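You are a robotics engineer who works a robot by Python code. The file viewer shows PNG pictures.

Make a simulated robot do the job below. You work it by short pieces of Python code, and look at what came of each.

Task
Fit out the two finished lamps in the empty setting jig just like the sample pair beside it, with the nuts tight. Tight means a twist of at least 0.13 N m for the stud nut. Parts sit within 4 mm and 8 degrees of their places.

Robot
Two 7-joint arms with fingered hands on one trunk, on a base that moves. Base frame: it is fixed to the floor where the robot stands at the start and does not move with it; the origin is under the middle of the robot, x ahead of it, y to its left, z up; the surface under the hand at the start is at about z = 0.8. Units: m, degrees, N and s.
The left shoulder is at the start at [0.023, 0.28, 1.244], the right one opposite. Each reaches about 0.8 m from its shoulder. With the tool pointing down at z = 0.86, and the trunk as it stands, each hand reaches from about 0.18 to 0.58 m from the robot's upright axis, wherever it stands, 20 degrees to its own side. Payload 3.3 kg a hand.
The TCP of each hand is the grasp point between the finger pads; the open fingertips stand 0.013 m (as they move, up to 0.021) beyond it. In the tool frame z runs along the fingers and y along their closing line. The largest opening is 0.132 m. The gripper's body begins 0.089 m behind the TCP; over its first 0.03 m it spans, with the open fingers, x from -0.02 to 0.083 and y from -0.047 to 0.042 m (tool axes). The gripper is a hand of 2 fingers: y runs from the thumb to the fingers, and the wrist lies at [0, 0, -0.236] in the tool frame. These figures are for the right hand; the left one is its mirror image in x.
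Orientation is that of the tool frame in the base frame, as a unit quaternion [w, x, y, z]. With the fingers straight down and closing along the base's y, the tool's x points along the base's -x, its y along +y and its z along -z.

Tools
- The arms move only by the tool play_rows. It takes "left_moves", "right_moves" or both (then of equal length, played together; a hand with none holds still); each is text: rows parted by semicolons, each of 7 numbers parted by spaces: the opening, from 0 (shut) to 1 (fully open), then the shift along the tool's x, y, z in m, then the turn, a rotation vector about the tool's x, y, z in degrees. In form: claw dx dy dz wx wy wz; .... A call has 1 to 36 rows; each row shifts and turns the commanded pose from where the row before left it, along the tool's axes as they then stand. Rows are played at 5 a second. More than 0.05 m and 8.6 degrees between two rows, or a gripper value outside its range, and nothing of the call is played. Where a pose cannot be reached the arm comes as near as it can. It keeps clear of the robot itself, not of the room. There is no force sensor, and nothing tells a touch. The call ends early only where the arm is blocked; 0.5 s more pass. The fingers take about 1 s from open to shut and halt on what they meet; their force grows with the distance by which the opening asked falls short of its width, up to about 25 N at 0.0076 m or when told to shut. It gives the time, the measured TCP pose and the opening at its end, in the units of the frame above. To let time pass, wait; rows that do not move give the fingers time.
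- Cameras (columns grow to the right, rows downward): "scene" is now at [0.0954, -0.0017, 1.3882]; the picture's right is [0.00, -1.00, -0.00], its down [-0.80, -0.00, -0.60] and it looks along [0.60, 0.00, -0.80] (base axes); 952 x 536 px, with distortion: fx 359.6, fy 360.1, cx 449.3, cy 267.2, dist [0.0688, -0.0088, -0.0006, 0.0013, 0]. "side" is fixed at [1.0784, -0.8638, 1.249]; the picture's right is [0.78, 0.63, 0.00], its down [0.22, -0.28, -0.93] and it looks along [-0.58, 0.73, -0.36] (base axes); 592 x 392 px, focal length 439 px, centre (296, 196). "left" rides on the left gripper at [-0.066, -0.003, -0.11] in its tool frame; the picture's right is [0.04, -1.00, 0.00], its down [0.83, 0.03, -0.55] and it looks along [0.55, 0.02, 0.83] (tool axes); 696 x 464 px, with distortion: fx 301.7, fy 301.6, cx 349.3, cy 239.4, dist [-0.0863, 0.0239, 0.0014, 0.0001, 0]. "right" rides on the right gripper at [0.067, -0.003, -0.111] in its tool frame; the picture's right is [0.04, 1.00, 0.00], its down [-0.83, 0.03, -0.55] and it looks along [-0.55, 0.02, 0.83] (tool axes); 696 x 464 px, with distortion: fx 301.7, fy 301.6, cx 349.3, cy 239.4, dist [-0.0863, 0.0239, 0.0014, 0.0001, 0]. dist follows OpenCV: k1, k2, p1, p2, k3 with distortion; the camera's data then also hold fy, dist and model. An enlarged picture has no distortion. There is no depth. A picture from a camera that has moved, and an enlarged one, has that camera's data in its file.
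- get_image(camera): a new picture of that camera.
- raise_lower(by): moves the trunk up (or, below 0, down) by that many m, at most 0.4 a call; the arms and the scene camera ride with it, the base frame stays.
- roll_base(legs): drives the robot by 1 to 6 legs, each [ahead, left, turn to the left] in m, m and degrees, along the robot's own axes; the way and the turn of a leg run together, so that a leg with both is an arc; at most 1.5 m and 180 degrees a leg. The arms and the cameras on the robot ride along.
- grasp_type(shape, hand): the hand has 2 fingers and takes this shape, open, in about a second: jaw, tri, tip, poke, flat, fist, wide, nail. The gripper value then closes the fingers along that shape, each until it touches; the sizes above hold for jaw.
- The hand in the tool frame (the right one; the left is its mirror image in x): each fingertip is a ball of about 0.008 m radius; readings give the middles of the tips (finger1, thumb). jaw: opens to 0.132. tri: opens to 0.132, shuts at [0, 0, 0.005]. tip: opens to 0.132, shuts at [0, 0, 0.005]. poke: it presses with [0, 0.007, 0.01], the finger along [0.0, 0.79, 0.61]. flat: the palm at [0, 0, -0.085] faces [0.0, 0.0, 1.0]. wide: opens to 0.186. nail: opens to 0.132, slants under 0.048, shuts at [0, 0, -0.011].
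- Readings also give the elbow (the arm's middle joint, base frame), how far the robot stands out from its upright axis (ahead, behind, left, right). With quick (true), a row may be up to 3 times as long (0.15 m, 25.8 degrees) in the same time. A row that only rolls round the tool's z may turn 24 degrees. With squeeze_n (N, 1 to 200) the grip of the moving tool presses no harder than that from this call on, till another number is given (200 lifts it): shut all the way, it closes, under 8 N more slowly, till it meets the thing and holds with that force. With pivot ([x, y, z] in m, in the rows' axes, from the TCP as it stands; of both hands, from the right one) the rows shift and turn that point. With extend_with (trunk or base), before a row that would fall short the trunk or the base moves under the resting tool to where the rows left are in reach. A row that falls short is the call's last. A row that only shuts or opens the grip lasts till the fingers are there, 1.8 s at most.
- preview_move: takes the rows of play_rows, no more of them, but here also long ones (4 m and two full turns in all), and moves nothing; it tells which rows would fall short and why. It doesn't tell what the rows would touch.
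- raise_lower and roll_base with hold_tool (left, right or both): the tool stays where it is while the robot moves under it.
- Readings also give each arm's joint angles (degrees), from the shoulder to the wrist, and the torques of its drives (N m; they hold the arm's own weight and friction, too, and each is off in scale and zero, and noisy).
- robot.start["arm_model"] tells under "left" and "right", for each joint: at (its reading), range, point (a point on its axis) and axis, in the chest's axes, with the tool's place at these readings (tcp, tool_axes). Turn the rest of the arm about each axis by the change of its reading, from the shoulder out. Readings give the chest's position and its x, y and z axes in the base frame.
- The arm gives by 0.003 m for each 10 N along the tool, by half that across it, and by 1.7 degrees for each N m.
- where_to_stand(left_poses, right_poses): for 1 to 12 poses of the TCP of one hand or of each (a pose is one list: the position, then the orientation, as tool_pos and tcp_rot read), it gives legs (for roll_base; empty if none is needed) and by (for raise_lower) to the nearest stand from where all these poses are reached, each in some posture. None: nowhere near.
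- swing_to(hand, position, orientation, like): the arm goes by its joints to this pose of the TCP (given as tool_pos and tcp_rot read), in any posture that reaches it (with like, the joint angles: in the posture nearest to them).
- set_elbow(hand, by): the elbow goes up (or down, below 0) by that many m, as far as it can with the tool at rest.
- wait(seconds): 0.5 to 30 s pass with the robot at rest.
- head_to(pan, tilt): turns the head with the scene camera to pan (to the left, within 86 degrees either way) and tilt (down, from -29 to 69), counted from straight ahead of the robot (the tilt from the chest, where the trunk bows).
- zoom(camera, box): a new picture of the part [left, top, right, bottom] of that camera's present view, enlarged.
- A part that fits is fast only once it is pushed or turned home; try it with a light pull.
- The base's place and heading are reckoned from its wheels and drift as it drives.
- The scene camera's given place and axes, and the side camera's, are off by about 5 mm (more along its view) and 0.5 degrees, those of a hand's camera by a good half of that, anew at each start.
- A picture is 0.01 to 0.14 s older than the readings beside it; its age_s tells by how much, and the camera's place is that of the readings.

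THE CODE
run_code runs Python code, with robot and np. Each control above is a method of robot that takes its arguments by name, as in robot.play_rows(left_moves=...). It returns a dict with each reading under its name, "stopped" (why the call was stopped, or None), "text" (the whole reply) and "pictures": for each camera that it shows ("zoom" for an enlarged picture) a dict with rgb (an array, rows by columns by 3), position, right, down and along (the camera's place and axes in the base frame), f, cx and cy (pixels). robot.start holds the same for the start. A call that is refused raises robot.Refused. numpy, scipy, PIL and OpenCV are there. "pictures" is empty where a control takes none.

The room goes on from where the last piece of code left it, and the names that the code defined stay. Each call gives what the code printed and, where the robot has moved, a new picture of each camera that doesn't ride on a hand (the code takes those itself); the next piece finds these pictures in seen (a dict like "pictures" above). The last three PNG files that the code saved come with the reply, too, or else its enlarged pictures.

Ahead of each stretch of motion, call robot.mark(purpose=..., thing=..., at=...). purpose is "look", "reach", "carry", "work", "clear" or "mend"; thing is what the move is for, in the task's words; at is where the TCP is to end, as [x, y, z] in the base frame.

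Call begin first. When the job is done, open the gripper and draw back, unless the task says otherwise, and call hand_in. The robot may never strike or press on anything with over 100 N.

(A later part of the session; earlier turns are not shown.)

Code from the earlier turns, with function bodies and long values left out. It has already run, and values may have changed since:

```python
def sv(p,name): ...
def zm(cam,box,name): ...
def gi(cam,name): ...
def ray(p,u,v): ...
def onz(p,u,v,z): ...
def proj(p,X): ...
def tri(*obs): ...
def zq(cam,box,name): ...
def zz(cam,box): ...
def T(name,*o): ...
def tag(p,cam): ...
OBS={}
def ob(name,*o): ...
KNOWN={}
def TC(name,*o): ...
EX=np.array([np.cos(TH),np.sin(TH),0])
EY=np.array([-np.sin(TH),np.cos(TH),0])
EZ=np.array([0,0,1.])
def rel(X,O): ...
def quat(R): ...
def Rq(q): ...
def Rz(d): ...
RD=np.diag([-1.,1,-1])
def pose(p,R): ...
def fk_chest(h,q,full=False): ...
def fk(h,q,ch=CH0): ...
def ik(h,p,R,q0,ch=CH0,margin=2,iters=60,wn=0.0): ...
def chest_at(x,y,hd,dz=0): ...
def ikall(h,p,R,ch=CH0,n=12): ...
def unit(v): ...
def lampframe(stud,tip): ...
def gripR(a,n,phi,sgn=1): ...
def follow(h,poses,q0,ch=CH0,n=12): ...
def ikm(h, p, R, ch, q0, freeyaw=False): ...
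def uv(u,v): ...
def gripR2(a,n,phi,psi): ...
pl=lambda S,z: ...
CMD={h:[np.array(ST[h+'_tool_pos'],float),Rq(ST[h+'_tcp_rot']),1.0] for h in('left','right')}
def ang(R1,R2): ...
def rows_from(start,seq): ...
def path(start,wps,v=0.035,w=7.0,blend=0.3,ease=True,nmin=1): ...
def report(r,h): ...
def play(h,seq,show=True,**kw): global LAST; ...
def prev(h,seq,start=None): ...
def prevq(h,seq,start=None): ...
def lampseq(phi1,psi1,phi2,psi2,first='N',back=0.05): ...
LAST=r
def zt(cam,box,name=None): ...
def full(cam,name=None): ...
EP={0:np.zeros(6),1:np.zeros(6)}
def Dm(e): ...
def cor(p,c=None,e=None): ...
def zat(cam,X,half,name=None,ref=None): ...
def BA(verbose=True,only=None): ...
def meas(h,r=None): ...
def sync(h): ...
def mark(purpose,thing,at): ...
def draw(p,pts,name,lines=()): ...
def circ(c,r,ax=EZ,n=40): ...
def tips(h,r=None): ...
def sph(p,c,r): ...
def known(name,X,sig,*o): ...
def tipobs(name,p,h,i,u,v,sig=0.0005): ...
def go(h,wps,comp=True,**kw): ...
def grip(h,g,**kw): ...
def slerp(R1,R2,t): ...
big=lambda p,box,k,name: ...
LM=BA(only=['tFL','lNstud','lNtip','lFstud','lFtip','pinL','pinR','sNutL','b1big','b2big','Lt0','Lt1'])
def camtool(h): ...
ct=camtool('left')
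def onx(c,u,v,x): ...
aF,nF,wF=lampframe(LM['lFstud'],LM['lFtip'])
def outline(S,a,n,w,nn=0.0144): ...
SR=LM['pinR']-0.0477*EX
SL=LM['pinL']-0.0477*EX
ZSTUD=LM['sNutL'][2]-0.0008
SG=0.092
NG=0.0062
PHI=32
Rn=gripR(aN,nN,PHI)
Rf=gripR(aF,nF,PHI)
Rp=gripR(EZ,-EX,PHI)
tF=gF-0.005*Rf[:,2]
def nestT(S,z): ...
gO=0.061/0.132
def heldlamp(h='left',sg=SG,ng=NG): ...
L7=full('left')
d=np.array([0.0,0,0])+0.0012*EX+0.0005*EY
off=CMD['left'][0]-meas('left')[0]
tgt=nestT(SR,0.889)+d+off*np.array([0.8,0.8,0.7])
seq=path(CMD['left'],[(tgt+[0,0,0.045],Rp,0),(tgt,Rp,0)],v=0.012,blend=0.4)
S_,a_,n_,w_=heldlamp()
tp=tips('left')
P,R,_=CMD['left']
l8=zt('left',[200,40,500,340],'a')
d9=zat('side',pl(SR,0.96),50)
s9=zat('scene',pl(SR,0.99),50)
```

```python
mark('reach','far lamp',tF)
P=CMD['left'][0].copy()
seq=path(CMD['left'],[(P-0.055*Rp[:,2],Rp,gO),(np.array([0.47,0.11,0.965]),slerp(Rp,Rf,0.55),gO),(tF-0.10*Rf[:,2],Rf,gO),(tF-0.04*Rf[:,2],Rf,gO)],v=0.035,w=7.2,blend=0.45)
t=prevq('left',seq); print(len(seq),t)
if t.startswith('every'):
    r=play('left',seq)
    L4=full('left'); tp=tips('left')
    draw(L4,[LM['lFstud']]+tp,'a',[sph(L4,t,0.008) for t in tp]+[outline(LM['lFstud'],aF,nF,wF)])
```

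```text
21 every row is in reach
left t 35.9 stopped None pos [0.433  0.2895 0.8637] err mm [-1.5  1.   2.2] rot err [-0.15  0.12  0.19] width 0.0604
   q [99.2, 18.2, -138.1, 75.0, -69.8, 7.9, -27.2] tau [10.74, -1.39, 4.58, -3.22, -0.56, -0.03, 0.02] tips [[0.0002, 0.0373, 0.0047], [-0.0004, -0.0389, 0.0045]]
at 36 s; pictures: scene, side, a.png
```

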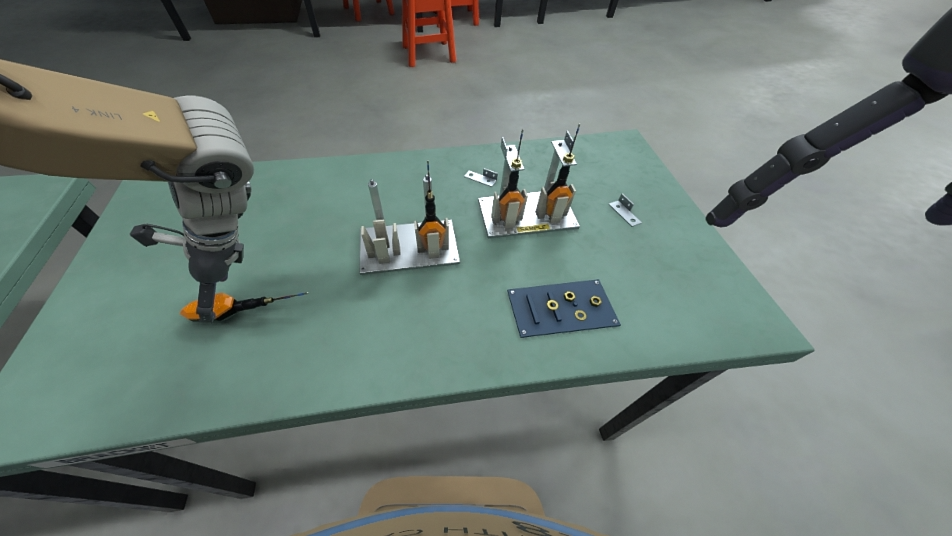

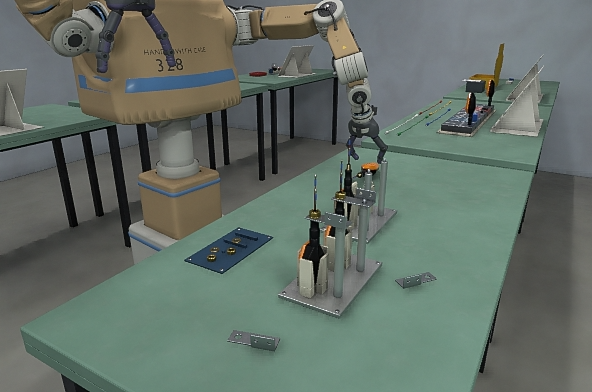

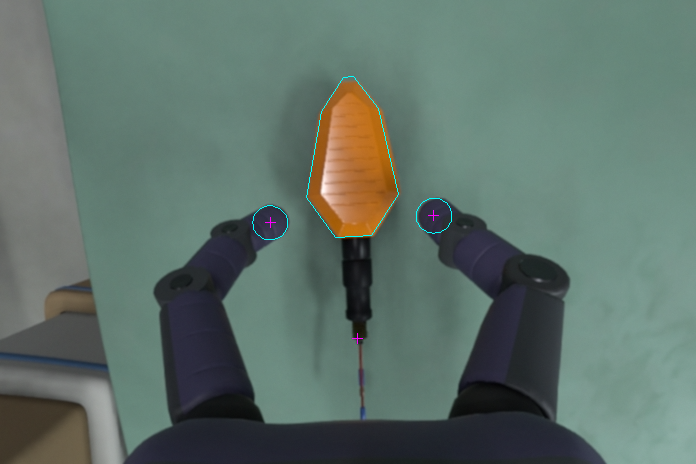

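```python
off=CMD['left'][0]-meas('left')[0]
r=play('left',path(CMD['left'],[(tF+0.5*off,Rf,gO)],v=0.016))
r=grip('left',0,squeeze_n=12)
L5=full('left')
if 0.042<r['left_width']<0.049:
    mark('carry','far lamp',nestT(SL,0.889))
    p0=CMD['left'][0].copy()
    seq=path(CMD['left'],[(p0+[0,0,0.055],Rf,0),(np.array([0.475,0.17,0.955]),slerp(Rf,Rp,0.55),0),(nestT(SL,0.950)+0.0025*EX,Rp,0)],v=0.028,w=6.8,blend=0.5)
    t=prevq('left',seq); print(len(seq),t)
    if t.startswith('every'):
        r=play('left',seq)
        S_,a_,n_,w_=heldlamp(); print(rel(S_,pl(SL,0.9568)),a_)
        L7=full('left'); draw(L7,[S_,pl(SL,0.879),LM['pinL'],LM['pinR']],'a',[outline(S_,a_,n_,w_)])
        d9=zat('side',pl(SL,0.99),90); draw(d9,[S_,S_+0.0645*a_,pl(SL,0.879)],'b',[outline(S_,a_,n_,w_),[pl(SL,0.85),pl(SL,1.12)]])
```

```text
left t 37.2 stopped None pos [0.4327 0.3044 0.8263] err mm [-0.3 -0.1  2.2] rot err [-0.15  0.12  0.19] width 0.0604
   q [91.1, 19.7, -134.3, 67.4, -69.4, 3.1, -32.4] tau [11.45, -0.74, 4.18, -2.48, -0.45, -0.25, 0.09] tips [[0.0002, 0.0373, 0.0047], [-0.0004, -0.0389, 0.0045]]
left t 38.5 stopped None pos [0.4328 0.304  0.8265] err mm [-0.2 -0.5  2.4] rot err [-0.15  0.12  0.19] width 0.0452
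   q [91.2, 19.7, -134.3, 67.5, -69.4, 3.1, -32.3] tau [11.16, -0.5, 4.38, -2.8, -0.55, -0.23, 0.01] tips [[0.0002, 0.0309, 0.0053], [0.0001, -0.0302, 0.0047]]
21 every row is in reach
left t 43.2 stopped None pos [0.5625 0.0318 0.9544] err mm [ 0.5 -1.6  1.7] rot err [-0.07 -0.08  0.09] width 0.0454
   q [86.6, 7.8, -106.7, 89.6, -72.1, -62.4, 89.5] tau [10.88, -0.18, 7.09, -0.47, -0.02, -0.96, -0.02] tips [[0.0002, 0.0309, 0.0053], [0.0006, -0.03, 0.0038]]
[ 2.7036 -1.4732 86.9196] [-0.0014  0.0012  1.    ]
at 43 s; pictures: scene, side, a.png, b.png
```

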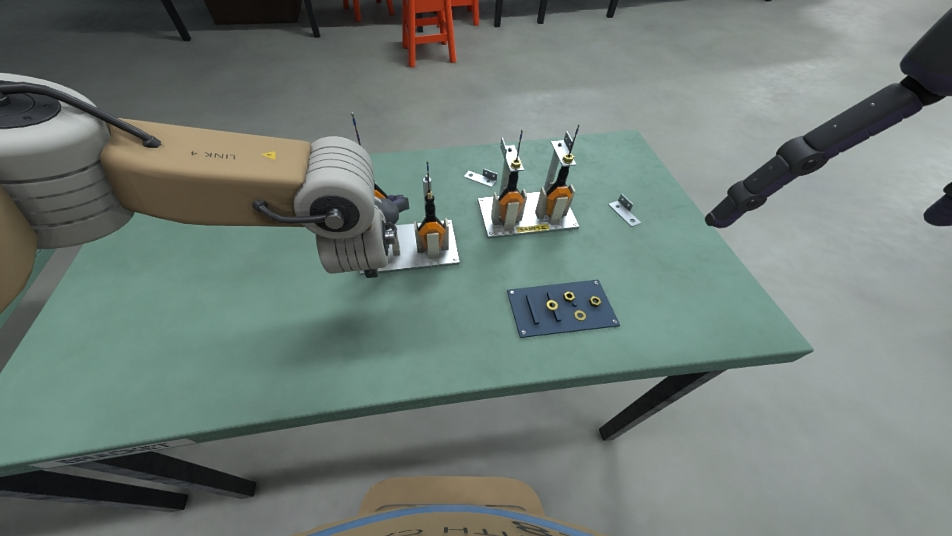

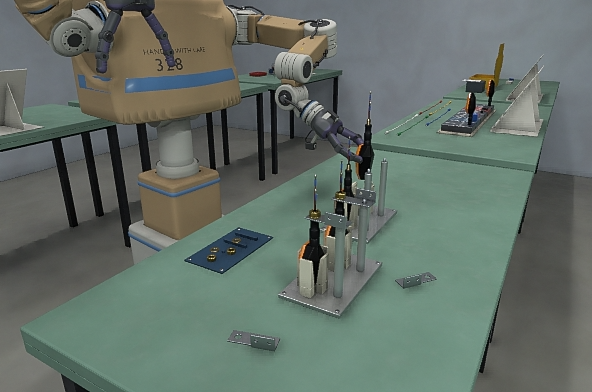

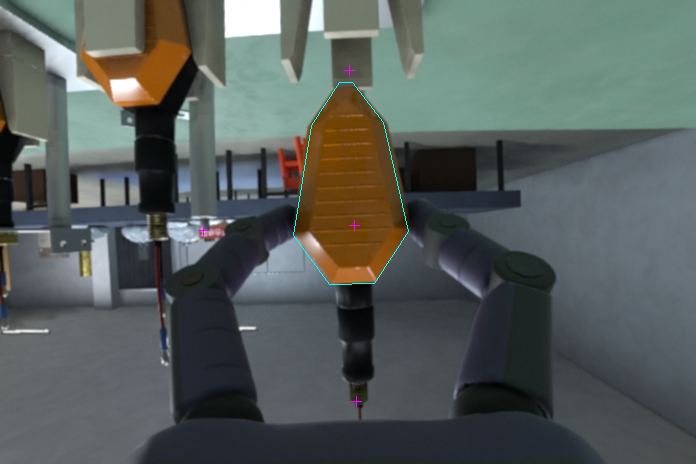

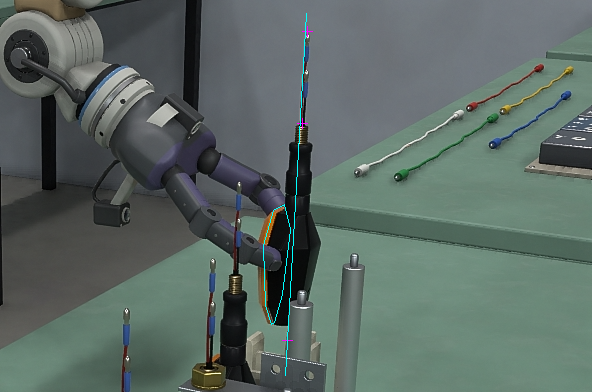

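```python
P=CMD['left'][0].copy()
tgt=P+(-0.0015*EX+0.002*EY); tgt[2]=P[2]-(0.0869-0.0236)
seq=path(CMD['left'],[(tgt+[0,0,0.042],Rp,0),(tgt,Rp,0)],v=0.012,blend=0.4)
t=prevq('left',seq); print(t)
r=play('left',seq)
S_,a_,n_,w_=heldlamp(); e=rel(S_,pl(SL,0.9568)); print(e,a_)
l8=zt('left',[230,60,470,300],'a')
if abs(e[0])<3.5 and abs(e[1])<3 and e[2]<27:
    mark('clear','far lamp',CMD['left'][0])
    P,R,_=CMD['left']
    r=play('left',[(P,R,w/0.132) for w in (0.045,0.0485,0.052,0.0555,0.061)])
    l8=zt('left',[200,40,500,340],'b')
    d9=zat('side',pl(SL,0.97),50); draw(d9,[pl(SL,ZSTUD),pl(SL,ZSTUD+0.0645),pl(SR,ZSTUD),pl(SR,ZSTUD+0.0645)],'c')
```

```text
every row is in reach
left t 45.5 stopped None pos [0.5592 0.036  0.8921] err mm [-1.   0.9  2.7] rot err [-0.06 -0.18  0.09] width 0.0454
   q [82.0, 6.8, -116.7, 84.7, -54.2, -64.3, 81.4] tau [10.99, -0.72, 6.71, -0.5, 0.04, -0.85, 0.01] tips [[0.0002, 0.0309, 0.0053], [0.0006, -0.03, 0.0038]]
[-0.1316  3.1574 24.6374] [-0.0032  0.001   1.    ]
at 46 s; pictures: scene, side, a.png
```

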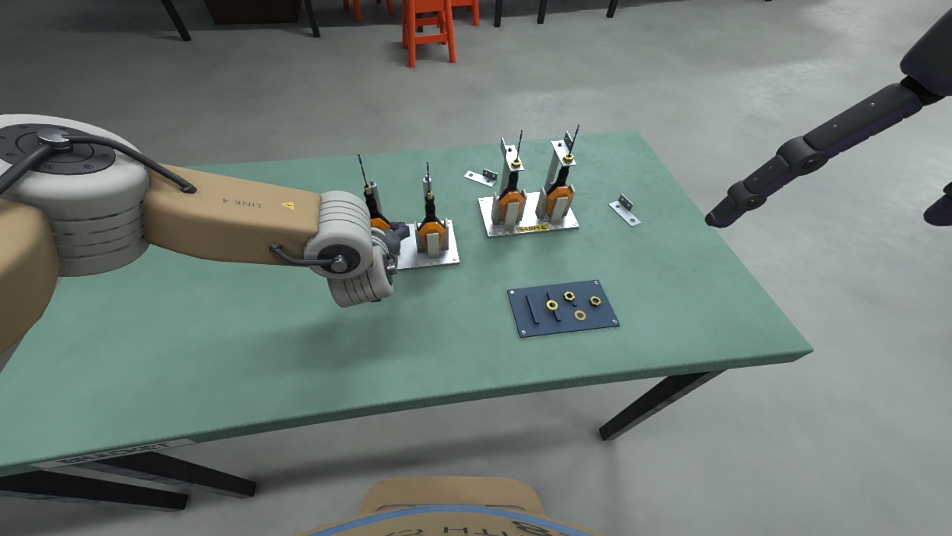

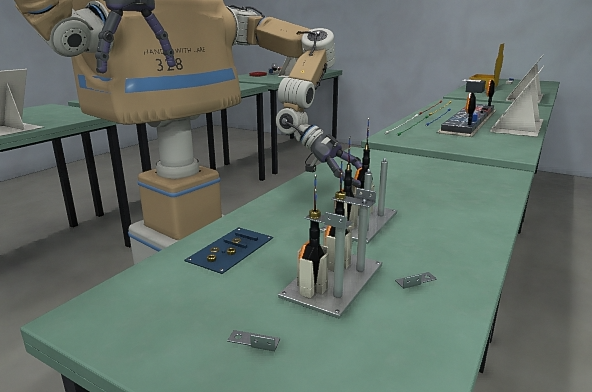

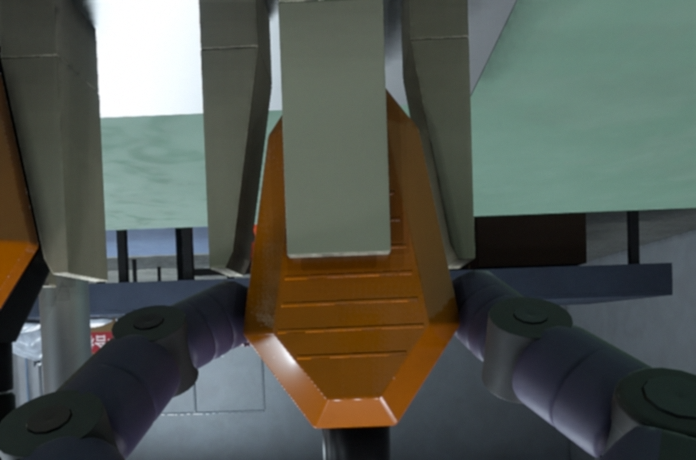

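```python
mark('clear','far lamp',CMD['left'][0])
P,R,_=CMD['left']; P=P-0.001*EY
r=play('left',[(P,R,w/0.132) for w in (0.045,0.0485,0.052,0.0555,0.061)])
l8=zt('left',[200,40,500,340],'a')
d9=zat('side',pl(SL,0.975),50); draw(d9,[pl(SL,ZSTUD),pl(SL,ZSTUD+0.0645),pl(SR,ZSTUD),pl(SR,ZSTUD+0.0645)],'b')
s9=zat('scene',pl((SL+SR)/2,0.97),65); draw(s9,[pl(SL,ZSTUD),pl(SL,ZSTUD+0.0645),pl(SR,ZSTUD),pl(SR,ZSTUD+0.0645)],'c')
```

```text
left t 47.1 stopped None pos [0.5603 0.0345 0.8923] err mm [-0.   0.4  2.9] rot err [-0.06 -0.18  0.09] width 0.0602
   q [82.6, 6.0, -117.5, 84.5, -55.0, -63.6, 83.1] tau [10.52, -1.17, 6.26, -0.65, -0.06, -0.74, -0.04] tips [[-0.0002, 0.0382, 0.0055], [-0.0002, -0.0386, 0.0053]]
at 47 s; pictures: scene, side, a.png, b.png, c.png
```

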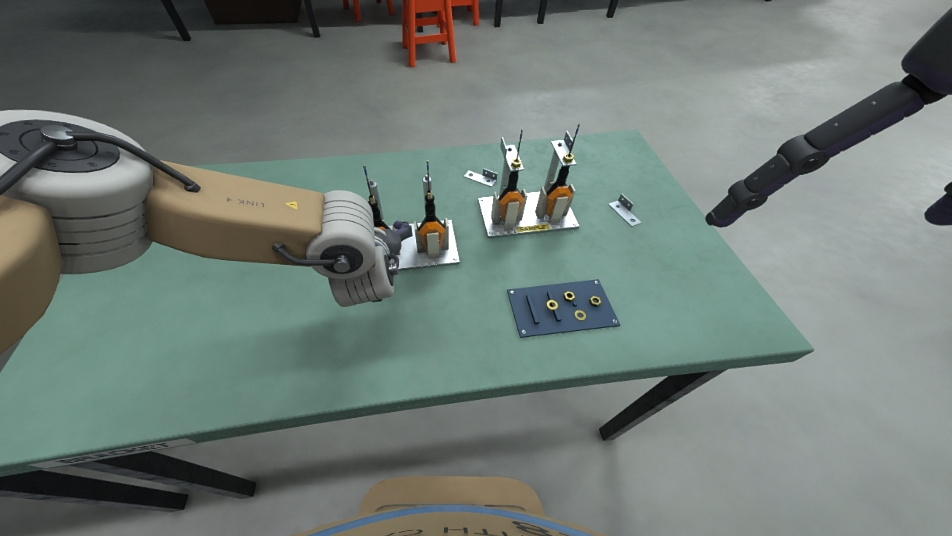

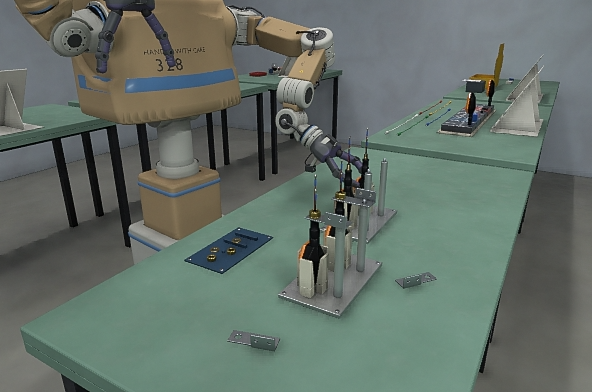

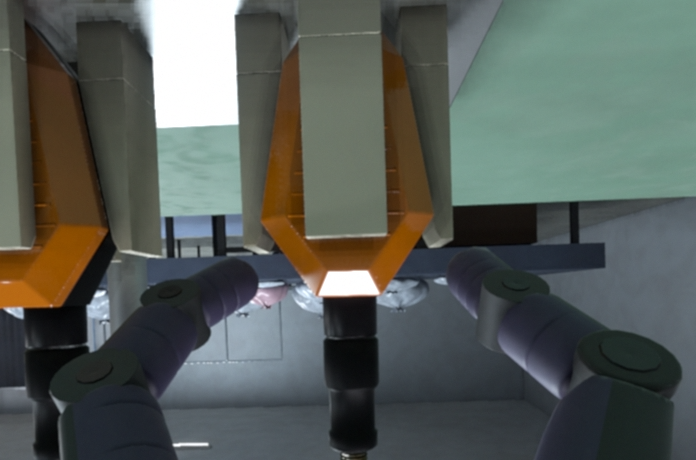

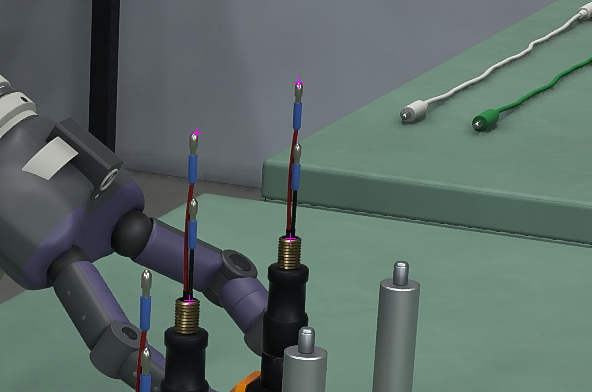

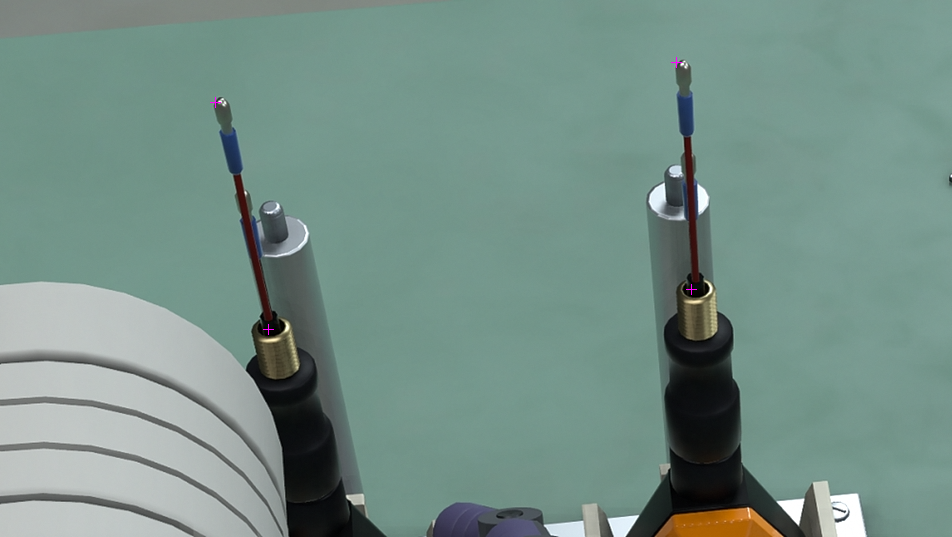

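```python
d9s=d9; s9s=s9
ob('pinL',(s9s,272,205),(d9s,401,264)); ob('pinR',(s9s,674,170),(d9s,307,329))
OBS['pinL']=[o for o in OBS['pinL']]
cur=np.array(LAST['robot x, y, heading']); print(cur, LAST['chest position'])
def emu(wps,u0,v0,hd,dz):
    new=np.array([*uv(u0,v0),dz]); Rr=Rz(cur[2]-(hd+7.9)); o=np.array([cur[0],cur[1],0])
    return [(Rr@(np.array(p)-new)+o,Rr@R,g) for p,R,g in wps]
Y=lambda a:Rz(a)@RD
b1g=np.array([0.814,-0.192,0.819]); b2g=np.array([0.707,-0.493,0.819])
up=lambda p,z:np.array([p[0],p[1],z])
bR=SR+0.038*EX-0.0125*EY; bL=SL+0.038*EX+0.0125*EY
wR=LM['wRail']; wFl=LM['wFlat']; n1=LM['nut1']; n2=LM['nut2']
chainA=[(up(b2g,0.93),Y(24),0),(b2g,Y(24),0),(up(b2g,1.05),Y(24),0),(up(bR,1.06),Y(8),0),(up(bR,.96),Y(8),0),(up(bR,1.05),Y(8),0),(up(b1g,1.05),Y(60),0),(b1g,Y(60),0),(up(b1g,1.05),Y(60),0),(up(bL,1.06),Y(188),0),(up(bL,.96),Y(188),0),(up(bL,1.05),Y(188),0)]
chainB=[(up(wR,.9),Y(90),0),(up(wR,.80),Y(90),0),(up(wR,.95),Y(90),0),(up(SL,1.04),Y(98),0),(up(SL,.94),Y(98),0),(up(SL,1.04),Y(98),0),(up(wFl,.9),Y(90),0),(up(wFl,.79),Y(90),0),(up(wFl,.95),Y(90),0),(up(SR,1.04),Y(98),0),(up(SR,.94),Y(98),0),(up(SR,1.04),Y(98),0),(up(n2,.9),Y(90),0),(up(n2,.79),Y(90),0)]
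sync('right')
for st in [(0.11,-0.10,35,0.08),(0.11,-0.10,40,0.10),(0.11,-0.06,40,0.10),(0.11,-0.06,45,0.12),(0.11,-0.02,42,0.10)]:
    print(st)
    for ch in (chainA,chainB):
        try: print('   ',prevq('right',emu(ch,*st)))
        except Exception as e: print('   ',e)
```

```text
[-0.0012 -0.1022  0.1   ] [0.0071, -0.1037, 1.243]
(0.11, -0.1, 35, 0.08)
    right hand would fall short: row 1, 2, 3, 4 (row 1: joint 3, 5 at its end (1 is at the shoulder); short by 0.377 m and 12.0 degrees; another posture of the arm reaches the last pose; with extend_with the robot looks for a place from which the rows are in reach
    right hand would fall short: row 1, 2, 3, 4, 7, 8, 9, 10, 11, 12, 13 (row 1: joint 4 at its end (1 is at the shoulder); short by 0.305 m and 34.0 degrees; another posture of the arm reaches the last pose; with extend_with the robot looks for a place from which
(0.11, -0.1, 40, 0.1)
    right hand would fall short: row 1, 2, 3, 4 (row 1: joint 1, 3, 5 at its end (1 is at the shoulder); short by 0.418 m and 17.0 degrees; another posture of the arm reaches the last pose; with extend_with the robot looks for a place from which the rows are in re
    right hand would fall short: row 1, 2, 3, 4, 7, 8, 9, 10, 11, 12, 13 (row 1: joint 4 at its end (1 is at the shoulder); short by 0.343 m and 32.0 degrees; another posture of the arm reaches the last pose; with extend_with the robot looks for a place from which
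(0.11, -0.06, 40, 0.1)
    right hand would fall short: row 1, 2, 3, 4 (row 1: joint 1, 5 at its end (1 is at the shoulder); short by 0.464 m and 17.0 degrees; another posture of the arm reaches the last pose; with extend_with the robot looks for a place from which the rows are in reach
    right hand would fall short: row 1, 2, 3, 4, 7, 8, 9, 10, 11, 12, 13 (row 1: joint 4 at its end (1 is at the shoulder); short by 0.366 m and 33.0 degrees; another posture of the arm reaches the last pose; with extend_with the robot looks for a place from which
(0.11, -0.06, 45, 0.12)
    right hand would fall short: row 1, 2, 3, 4 (row 1: joint 1, 5 at its end (1 is at the shoulder); short by 0.511 m and 22.0 degrees; another posture of the arm reaches the last pose; with extend_with the robot looks for a place from which the rows are in reach
    right hand would fall short: row 1, 2, 3, 4, 7, 8, 10, 11, 12, 13 (row 1: joint 1, 3, 4 at its end (1 is at the shoulder); short by 0.401 m and 29.0 degrees; another posture of the arm reaches the last pose; with extend_with the robot looks for a place from wh
(0.11, -0.02, 42, 0.1)
    right hand would fall short: row 1, 2, 3, 4 (row 1: joint 1, 5 at its end (1 is at the shoulder); short by 0.523 m and 20.0 degrees; another posture of the arm reaches the last pose; with extend_with the robot looks for a place from which the rows are in reach
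    right hand would fall short: row 1, 2, 3, 4, 7, 8, 10, 11, 12, 13 (row 1: joint 1, 4 at its end (1 is at the shoulder); short by 0.398 m and 31.0 degrees; another posture of the arm reaches the last pose; with extend_with the robot looks for a place from which
at 47 s; pictures: scene, side
```

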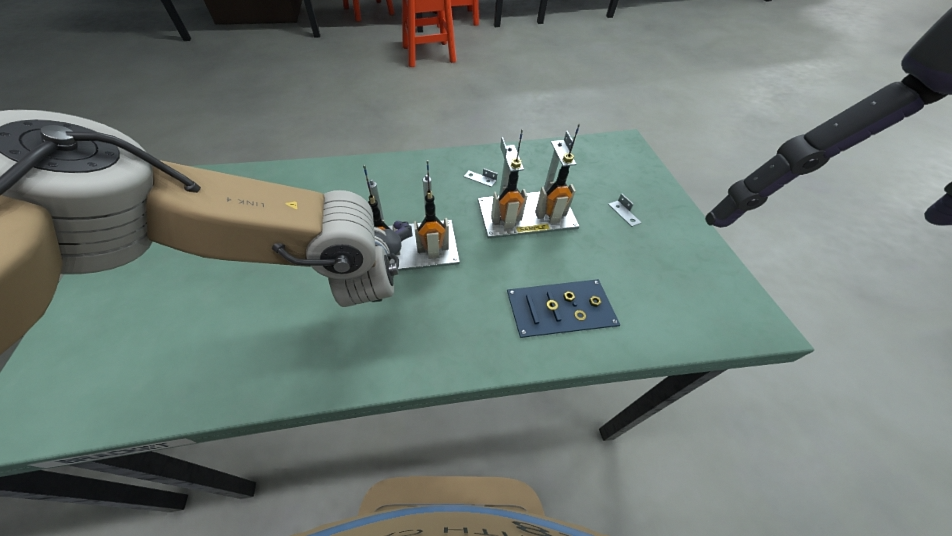

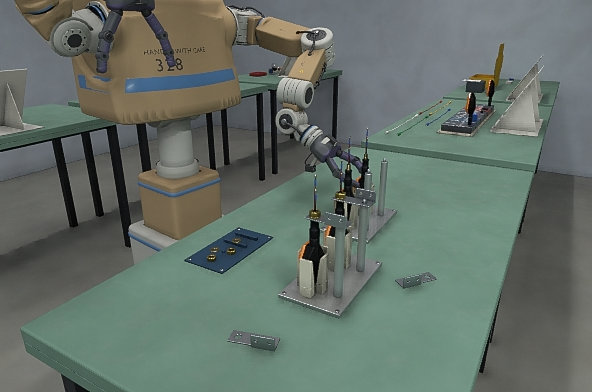

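```python
def short(t): return t.replace('right hand would fall short: ','')[:135]
c1=[(up(b1g,1.06)-[0.08,0,0],Y(60),0),(up(b1g,0.95),Y(60),0),(b1g,Y(60),0),(up(b1g,0.95),Y(60),0),(up(bL,1.07)+[0.08,-0.08,0],Y(130),0),(up(bL,1.06),Y(188),0),(up(bL,.96),Y(188),0),(up(bL,1.05),Y(188),0)]
for st in [(0.11,-0.10,32,0),(0.11,-0.10,36,0),(0.11,-0.10,40,0),(0.11,-0.10,36,0.05),(0.11,-0.13,36,0.05)]:
    print(st,short(prevq('right',emu(c1,*st))))
c2=[(up(b2g,1.05)-[0.08,-0.08,0],Y(24),0),(up(b2g,0.93),Y(24),0),(b2g,Y(24),0),(up(b2g,0.95),Y(24),0),(up(b2g,1.06)-[0.1,-0.08,0],Y(24),0),(up(bR,1.06),Y(8),0),(up(bR,.96),Y(8),0),(up(bR,1.05),Y(8),0)]
c3=[(up(SR,1.04),Y(60),0),(up(wR,.9),Y(90),0),(up(wR,.80),Y(90),0),(up(wR,.9),Y(90),0),(up(SL,1.04),Y(98),0),(up(SL,.94),Y(98),0),(up(SL,1.04),Y(98),0),(up(wFl,.88),Y(90),0),(up(wFl,.79),Y(90),0),(up(wFl,.88),Y(90),0),(up(SR,1.04),Y(98),0),(up(SR,.94),Y(98),0),(up(SR,1.04),Y(98),0),(up(n2,.88),Y(90),0),(up(n2,.79),Y(90),0)]
for st in [(0.11,-0.10,15,0),(0.11,-0.10,20,0),(0.11,-0.10,20,0.05),(0.11,-0.10,25,0.05),(0.11,-0.13,20,0.05),(0.11,-0.06,22,0.05),(0.11,-0.10,28,0.08)]:
    print(st); print('    ',short(prevq('right',emu(c2,*st)))); print('    ',short(prevq('right',emu(c3,*st))))
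```

```text
(0.11, -0.1, 32, 0) every row is in reach
(0.11, -0.1, 36, 0) every row is in reach
(0.11, -0.1, 40, 0) row 1, 2 (row 1: joint 3, 5 at its end (1 is at the shoulder); short by 0.079 m and 3.0 degrees; another posture of the arm reaches the
(0.11, -0.1, 36, 0.05) every row is in reach
(0.11, -0.13, 36, 0.05) every row is in reach
(0.11, -0.1, 15, 0)
     row 5 (row 5: joint 3, 5 at its end (1 is at the shoulder); short by 0.032 m and 0.0 degrees; another posture of the arm reaches the la
     row 2, 4, 8, 10, 11 (row 2: joint 3, 4 at its end (1 is at the shoulder); short by 0.024 m and 2.0 degrees; another posture of the arm 
(0.11, -0.1, 20, 0)
     row 1, 2, 3, 5, 6 (row 1: joint 3, 5 at its end (1 is at the shoulder); short by 0.106 m and 1.0 degrees; another posture of the arm re
     row 2, 3, 4, 5, 8, 9, 10, 11, 14 (row 2: joint 4 at its end (1 is at the shoulder); short by 0.073 m and 7.0 degrees; another posture o
(0.11, -0.1, 20, 0.05)
     row 1, 2, 5, 6 (row 1: joint 3, 5 at its end (1 is at the shoulder); short by 0.089 m and 2.0 degrees; another posture of the arm reach
     every row is in reach
(0.11, -0.1, 25, 0.05)
     row 1, 2, 3, 4, 5, 6 (row 1: joint 3, 5 at its end (1 is at the shoulder); short by 0.155 m and 4.0 degrees; another posture of the arm
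     row 2, 4, 5, 8, 10, 11 (row 2: joint 3, 4 at its end (1 is at the shoulder); short by 0.07 m and 7.0 degrees; another posture of the ar
(0.11, -0.13, 20, 0.05)
     row 5 (row 5: joint 3, 5 at its end (1 is at the shoulder); short by 0.037 m and 0.0 degrees; another posture of the arm reaches the la
     row 8 (row 8: joint 3, 4 at its end (1 is at the shoulder); short by 0.024 m and 0.0 degrees; another posture of the arm reaches the la
(0.11, -0.06, 22, 0.05)
     row 1, 2, 3, 4, 5, 6 (row 1: joint 3, 5 at its end (1 is at the shoulder); short by 0.175 m and 2.0 degrees; another posture of the arm
     row 2, 4, 8 (row 2: joint 3, 4 at its end (1 is at the shoulder); short by 0.037 m and 4.0 degrees; another posture of the arm reaches 
(0.11, -0.1, 28, 0.08)
     row 1, 2, 3, 4, 5, 6 (row 1: joint 3, 5 at its end (1 is at the shoulder); short by 0.187 m and 6.0 degrees; another posture of the arm
     every row is in reach
at 47 s; pictures: scene, side
```

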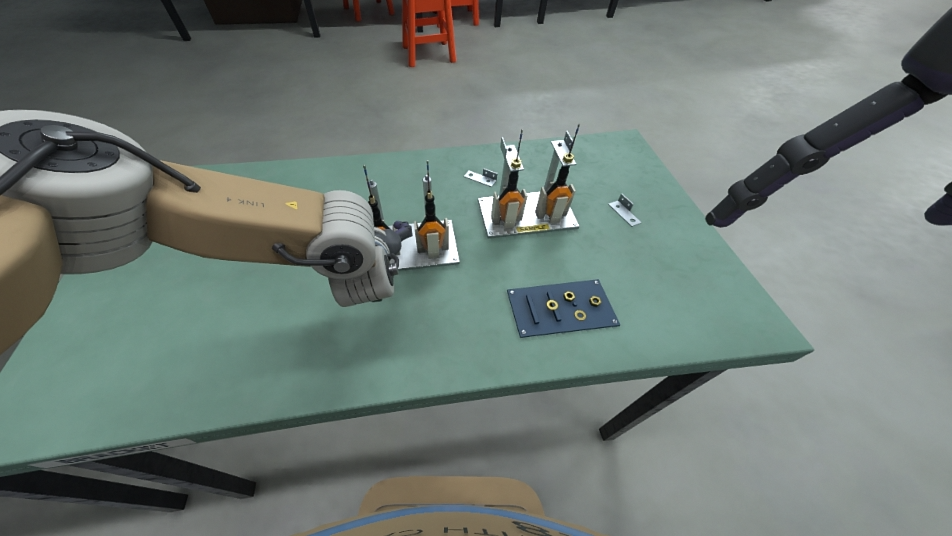

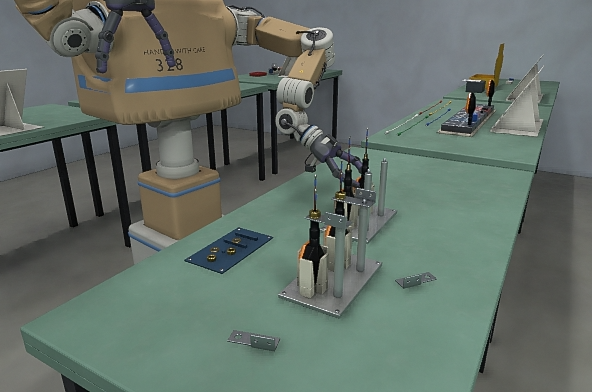

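```python
c2=[(np.array([0.55,-0.25,1.03]),Y(24),0),(np.array([0.58,-0.42,0.92]),Y(24),0),(up(b2g,0.87),Y(24),0),(b2g,Y(24),0),(up(b2g,0.86),Y(24),0),(np.array([0.58,-0.42,0.91]),Y(24),0),(np.array([0.56,-0.22,1.03]),Y(15),0),(up(bR,1.06),Y(8),0),(up(bR,.96),Y(8),0),(up(bR,1.05),Y(8),0)]
c3=[(up(SR,1.04),Y(60),0),(up(wR,.86),Y(90),0),(up(wR,.80),Y(90),0),(up(wR,.86),Y(90),0),(up(SL,1.04),Y(98),0),(up(SL,.94),Y(98),0),(up(SL,1.04),Y(98),0),(up(wFl,.85),Y(90),0),(up(wFl,.79),Y(90),0),(up(wFl,.85),Y(90),0),(up(SR,1.04),Y(98),0),(up(SR,.94),Y(98),0),(up(SR,1.04),Y(98),0),(up(n2,.85),Y(90),0),(up(n2,.79),Y(90),0)]
def sh2(t): return 'ok' if t.startswith('every') else t.replace('right hand would fall short: ','').split(';')[0][:60]+t.split(';')[1][:20]
for st in [(0.11,-0.10,32,0.06),(0.11,-0.13,32,0.08),(0.11,-0.16,32,0.08),(0.12,-0.13,30,0.08),(0.12,-0.16,30,0.06),(0.12,-0.19,30,0.08),(0.11,-0.10,15,0.06),(0.11,-0.10,18,0.06),(0.11,-0.12,15,0.06),(0.11,-0.07,15,0.06)]:
    print(st,' | '.join(sh2(prevq('right',emu(c,*st))) for c in (c1,c2,c3)))
```

```text
(0.11, -0.1, 32, 0.06) row 3 (row 3: joint 3 at its end (1 is at the shoulder) short by 0.015 m an | row 1, 2, 3, 4, 5, 6, 7 (row 1: joint 3, 4 at its end (1 is  short by 0.054 m an | row 8, 11 (row 8: joint 3, 4 at its end (1 is at the shoulde short by 0.159 m an
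(0.11, -0.13, 32, 0.08) row 3 (row 3: joint 3 at its end (1 is at the shoulder) short by 0.044 m an | ok | ok
(0.11, -0.16, 32, 0.08) row 3, 4 (row 3: joint 3 at its end (1 is at the shoulder) short by 0.055 m an | ok | ok
(0.12, -0.13, 30, 0.08) row 3 (row 3: joint 3 at its end (1 is at the shoulder) short by 0.044 m an | ok | ok
(0.12, -0.16, 30, 0.06) row 3 (row 3: joint 3 at its end (1 is at the shoulder) short by 0.041 m an | ok | row 8, 11 (row 8: joint 3, 4 at its end (1 is at the shoulde short by 0.061 m an
(0.12, -0.19, 30, 0.08) row 3, 4 (row 3: joint 3 at its end (1 is at the shoulder) short by 0.088 m an | ok | ok
(0.11, -0.1, 15, 0.06) row 2, 3, 4, 5, 6, 7, 8 (row 2: joint 3 at its end (1 is at  short by 0.103 m an | ok | ok
(0.11, -0.1, 18, 0.06) row 2, 3, 4, 5 (row 2: joint 3 at its end (1 is at the shoul short by 0.075 m an | ok | ok
(0.11, -0.12, 15, 0.06) row 2, 3, 4, 5, 6, 7, 8 (row 2: joint 3 at its end (1 is at  short by 0.108 m an | ok | row 6, 7 (row 6: the arm would meet the robot's body short by 0.051 m an
(0.11, -0.07, 15, 0.06) row 2, 3, 4, 5 (row 2: joint 3 at its end (1 is at the shoul short by 0.097 m an | ok | ok
at 47 s; pictures: scene, side
```

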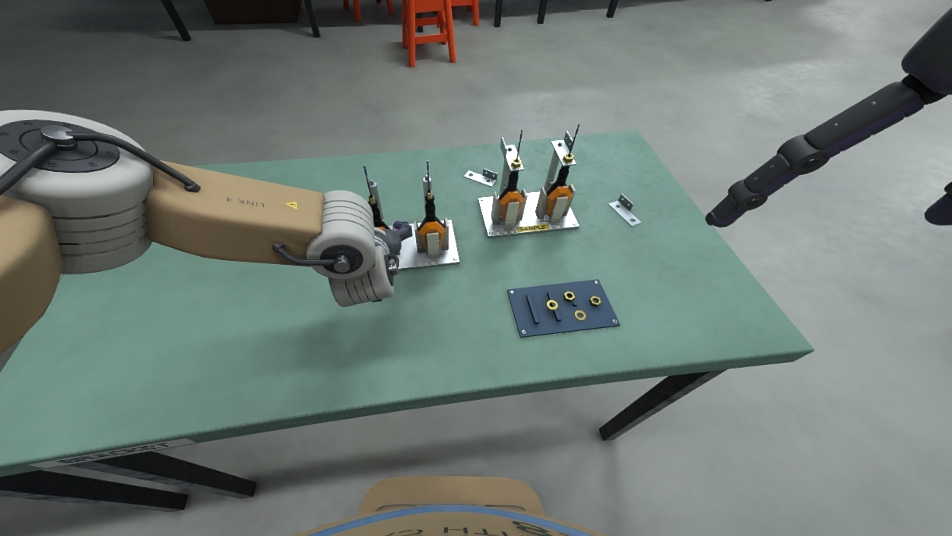

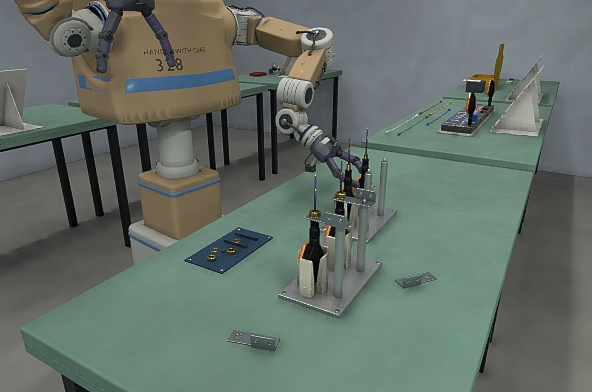

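```python
STAND=(0.115,-0.12,33)
print([sh2(prevq('right',emu(c,*STAND,dz))) for c,dz in ((c1,0),(c1,0.02),(c1[3:],0.1),(c2,0.1),(c3,0.1))])
Sx=cor(full('scene')); print('table edge u',[float(onz(Sx,*q,0.8)@EX) for q in [(813,351),(400,412),(150,449)]])
def parkpose(cu,cv,z,dz):
    cam=np.array([*uv(cu,cv),z]); tg=pl((SL+SR)/2,z); hd=np.degrees(np.arctan2(*(tg-cam)[[1,0]]))
    R=Rz(hd-7.9)@Rp; P=cam-R@ct['position']; return emu([(P,R,1.0)],*STAND,dz)[0],P
for cu,cv in [(0.30,0.17),(0.28,0.20),(0.33,0.22)]:
    (P,R,g),Pw=parkpose(cu,cv,1.02,0.1)
    P0=CMD['left'][0]
    print(cu,cv,P,Pw@EX,Pw@EY,prevq('left',[(P0-0.06*Rp[:,2],Rp,gO),(P,R,1.0)]))
```

```text
['ok', 'ok', 'ok', 'row 1, 2 (row 1: joint 3, 4 at its end (1 is at the shoulder short by 0.085 m an', 'ok']
table edge u [0.27007011682062204, 0.25353748976469476, 0.2572608550354953]
0.3 0.17 [ 0.3392 -0.0928  0.916 ] 0.39568918143713294 0.07281465025006688 every row is in reach
0.28 0.2 [ 0.3363 -0.0572  0.916 ] 0.3739235485662822 0.10110723648899984 every row is in reach
0.33 0.22 [ 0.3721 -0.0697  0.916 ] 0.4107274584083429 0.11007052665888632 every row is in reach
at 47 s; pictures: scene, side
```

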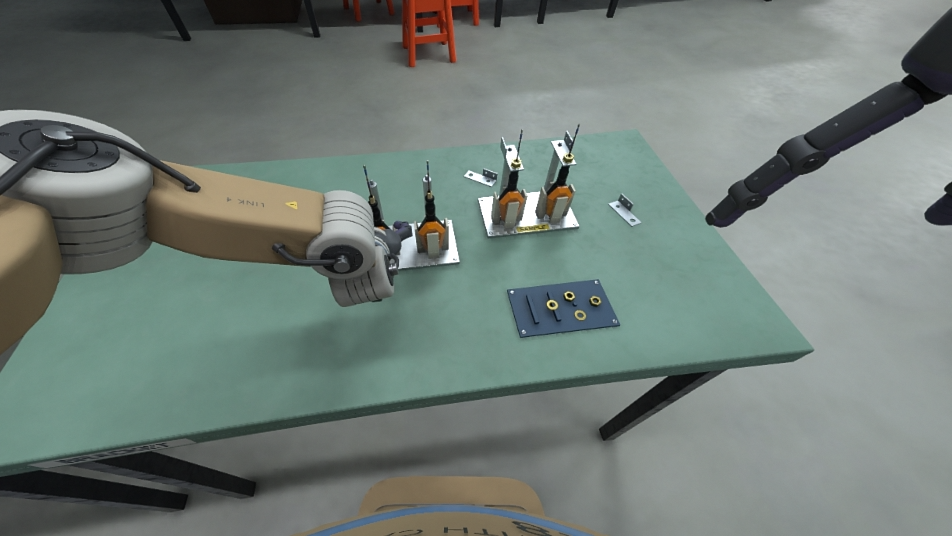

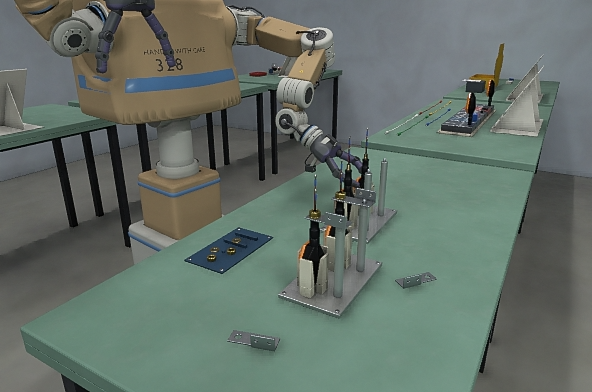

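```python
e1=zt('scene',[400,360,600,440]); draw(e1,[],'a',[[np.array([*uv(u,v),0.8]) for v in np.linspace(-0.5,0.2,15)] for u in (0.27,0.24)])
e2=zt('side',[100,170,260,330],'b')
c2=[(up(bL,1.05),Y(40),0),(np.array([0.60,-0.28,1.05]),Y(24),0),(np.array([0.60,-0.44,0.92]),Y(24),0),(up(b2g,0.87),Y(24),0),(b2g,Y(24),0),(up(b2g,0.86),Y(24),0),(np.array([0.60,-0.44,0.92]),Y(24),0),(np.array([0.60,-0.28,1.05]),Y(15),0),(up(bR,1.06),Y(8),0),(up(bR,.96),Y(8),0),(up(bR,1.05),Y(8),0)]
for st in [(0.115,-0.12,33),(0.115,-0.13,32),(0.115,-0.13,34)]:
    print(st,[sh2(prevq('right',emu(c,*st,dz))) for c,dz in ((c1,0),(c1,0.02),(c2,0.1),(c2,0.12),(c3,0.1),(c3,0.12))])
```

```text
(0.115, -0.12, 33) ['ok', 'ok', 'row 3, 4, 5, 8, 10, 11 (row 3: joint 3, 5 at its end (1 is a short by 0.197 m an', 'ok', 'ok', 'ok']
(0.115, -0.13, 32) ['ok', 'ok', 'row 3 (row 3: joint 3, 5 at its end (1 is at the shoulder) short by 0.148 m an', 'ok', 'ok', 'ok']
(0.115, -0.13, 34) ['ok', 'ok', 'row 3, 4, 5, 8, 10, 11 (row 3: joint 3, 5 at its end (1 is a short by 0.193 m an', 'ok', 'ok', 'ok']
at 47 s; pictures: scene, side, a.png, b.png
```

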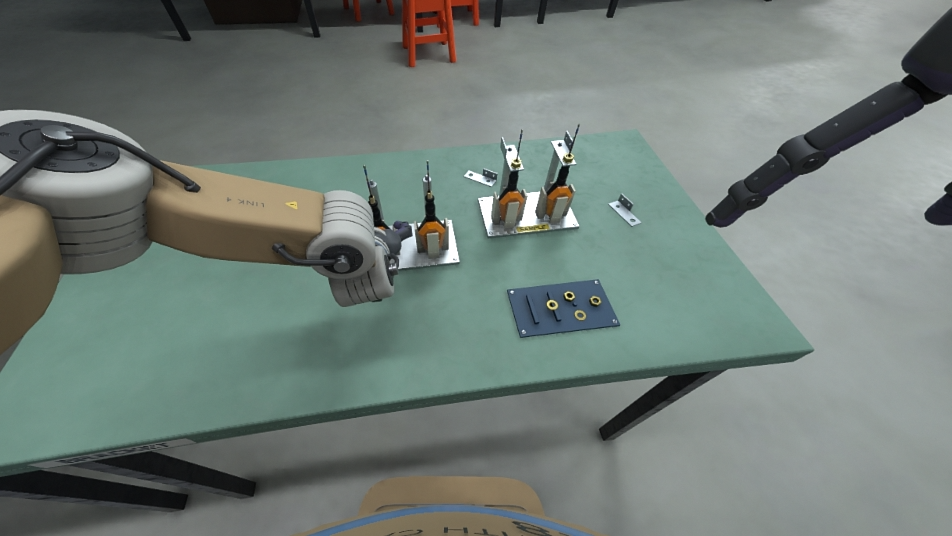

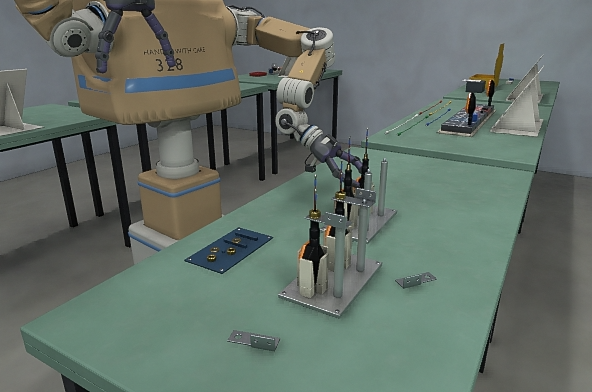

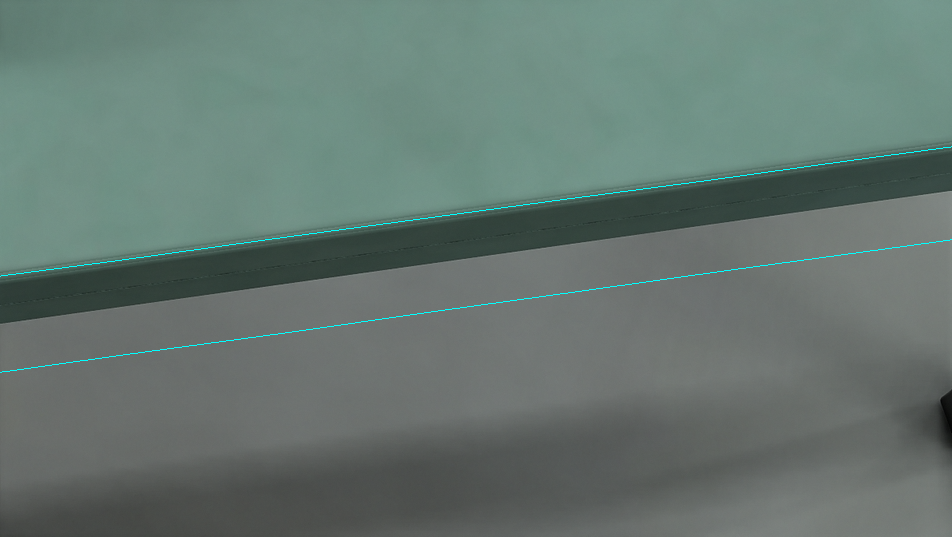

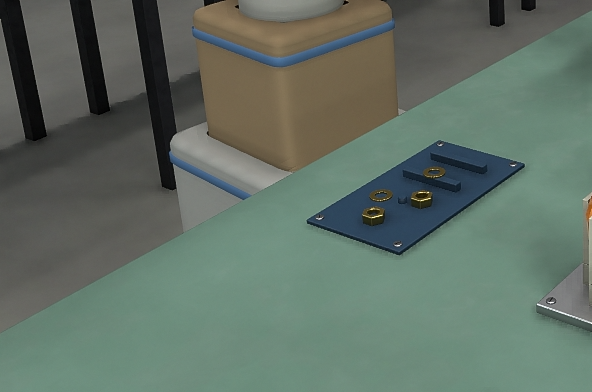

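```python
STAND=(0.115,-0.13,32)
(P,R,g),Pw=parkpose(0.30,0.18,1.025,0.12)
mark('clear','far lamp',P)
P0=CMD['left'][0].copy()
seq=path(CMD['left'],[(P0-0.06*Rp[:,2],Rp,gO),(np.array([0.42,0.0,0.925]),slerp(Rp,R,0.5),0.8),(P,R,1.0)],v=0.035,w=7.2,blend=0.45)
t=prevq('left',seq); print(t)
if t.startswith('every'):
    r=play('left',seq)
    cur=np.array(LAST['robot x, y, heading'])
    d=Rz(-cur[2])[:2,:2]@(uv(*STAND[:2])-cur[:2]); th=STAND[2]+7.9-cur[2]
    al=Rz(-th/2)[:2,:2]@d/np.sinc(th/360); print(d,al,th)
    mark('reach','left bracket',b1g)
    r=robot.roll_base(legs=[[float(al[0]),float(al[1]),float(th)]]); LAST=r; print(r['text'])
```

```text
every row is in reach
left t 52.8 stopped None pos [ 0.3465 -0.0704  0.9024] err mm [-0.5 -0.   1.4] rot err [0.13 0.04 0.22] width 0.132
   q [68.3, 43.4, -106.2, 114.0, -9.4, -6.6, -28.6] tau [7.92, -0.07, 7.16, 2.17, 0.8, 0.41, -0.08] tips [[0.0006, 0.0743, 0.0053], [0.0002, -0.0754, 0.0052]]
[ 0.133 -0.011] [ 0.1237 -0.0567] 39.8
time_s: 54.9
left_tool_pos: [0.3856, 0.1281, 0.9033]
left_tcp_rot: [0.159, 0.826, -0.287, 0.457]
left_width: 0.132
left_shape: jaw
left_fingertips: [[0.0006, 0.0743, 0.0053], [0.0002, -0.0754, 0.0052]]
left_joint angles: [68.3, 43.5, -106.2, 114.3, -9.3, -6.9, -28.6]
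left_joint torques: [7.76, 0.16, 7.21, 2.74, 0.78, 0.36, -0.12]
left_elbow: [0.025, 0.3919, 1.148]
right_tool_pos: [0.543, -0.1403, 1.1832]
right_tcp_rot: [-0.002, -0.332, 0.943, -0.001]
right_width: 0.1316
right_shape: jaw
right_fingertips: [[0.0003, 0.0731, 0.0051], [0.0004, -0.0741, 0.0052]]
right_joint angles: [153.8, 36.6, -116.0, 116.3, -84.0, 49.7, 70.6]
right_joint torques: [8.84, -2.42, 3.96, -3.23, -0.09, 0.15, 0.08]
right_elbow: [0.5243, -0.3577, 1.4625]
trunk travel left (down, up): [-0.525, 0.236]
robot x, y, heading: [0.1345, -0.1138, 38.9]
stands out: [0.434, 0.3, 0.528, 0.503]
chest position: [0.1419, -0.108, 1.2425]
chest axes: [[0.7786, 0.6273, -0.0196], [-0.6274, 0.7787, -0.0001], [0.0152, 0.0123, 0.9998]]
head pan, tilt: [0.2, 52.9]
at 55 s; pictures: scene, side
```

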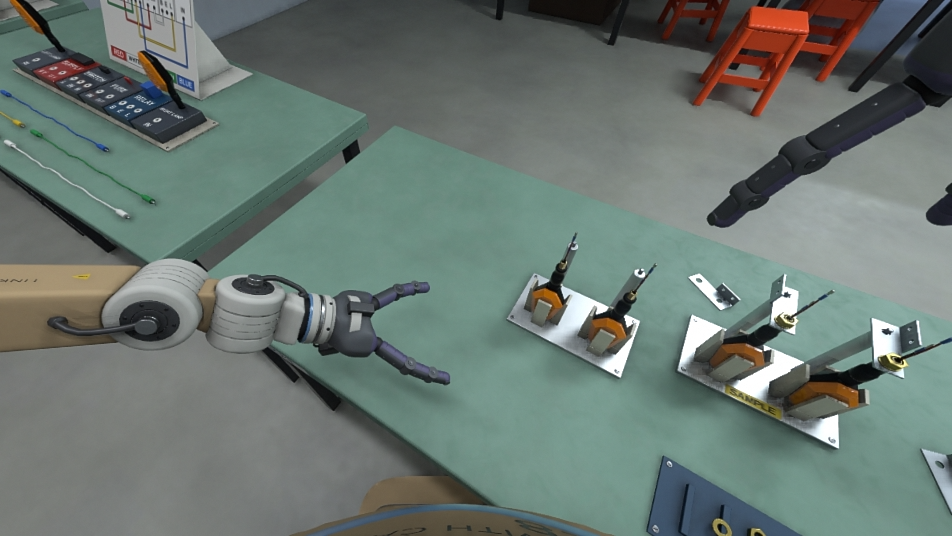

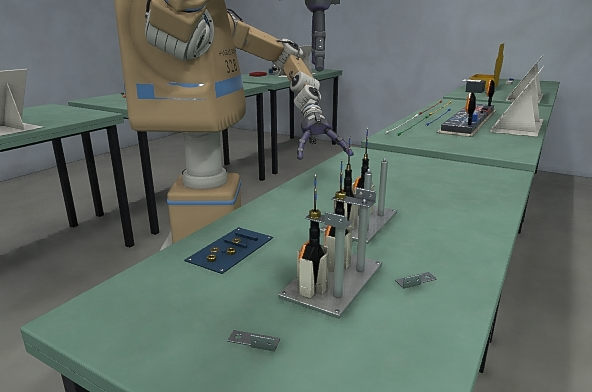

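```python
EPN=2; EP[2]=np.zeros(6)
mark('look','setting jig',meas('right')[0])
r=robot.head_to(pan=-55,tilt=55); LAST=r
S2=full('scene')
s2_jig=zat('scene',pl((SL+SR)/2,0.92),110,'a',S2); s2_samp=zat('scene',[0.72,-0.24,0.88],125,'b',S2); s2_tray=zat('scene',[0.445,-0.305,0.81],105,'c',S2)
def where(p,ns=None):
    H,W=p['rgb'].shape[:2]; q=cor(p); o={}
    for n in (ns or LM):
        if n in KNOWN or n[0]=='l': continue
        u,v=proj(q,LM[n])
        if 0<u<W and 0<v<H and (LM[n]-q['position'])@q['along']>0: o[n]=(round(float(u)),round(float(v)))
    print(o)
for p in (s2_jig,s2_samp,s2_tray): where(p)
```

```text
{'pinR': (549, 67), 'pinL': (264, 157), 'sNL': (933, 234), 'sFL': (852, 72), 'jNR': (793, 412), 'jFR': (716, 224)}
{'sNutL': (467, 229), 'sNutR': (671, 166), 'sTipL': (460, 109), 'sTipR': (682, 45), 'sPinL': (427, 169), 'pinR': (91, 376), 'sNL': (430, 522), 'sNR': (749, 408), 'sFL': (359, 379), 'jFR': (239, 514), 'b1big': (289, 275), 'b1ft1': (335, 241), 'b1ft2': (398, 252), 'b1c': (386, 310), 'b2big': (951, 345), 'b2ft1': (940, 283), 'b2ft2': (888, 247), 'b2c3': (850, 294)}
{'tFL': (234, 263), 'tNL': (336, 464), 'tFR': (605, 109), 'tNR': (726, 287), 'wRail': (438, 283), 'wFlat': (573, 298), 'nut1': (504, 211), 'nut2': (624, 205)}
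at 57 s; pictures: scene, side, a.png, b.png, c.png
```

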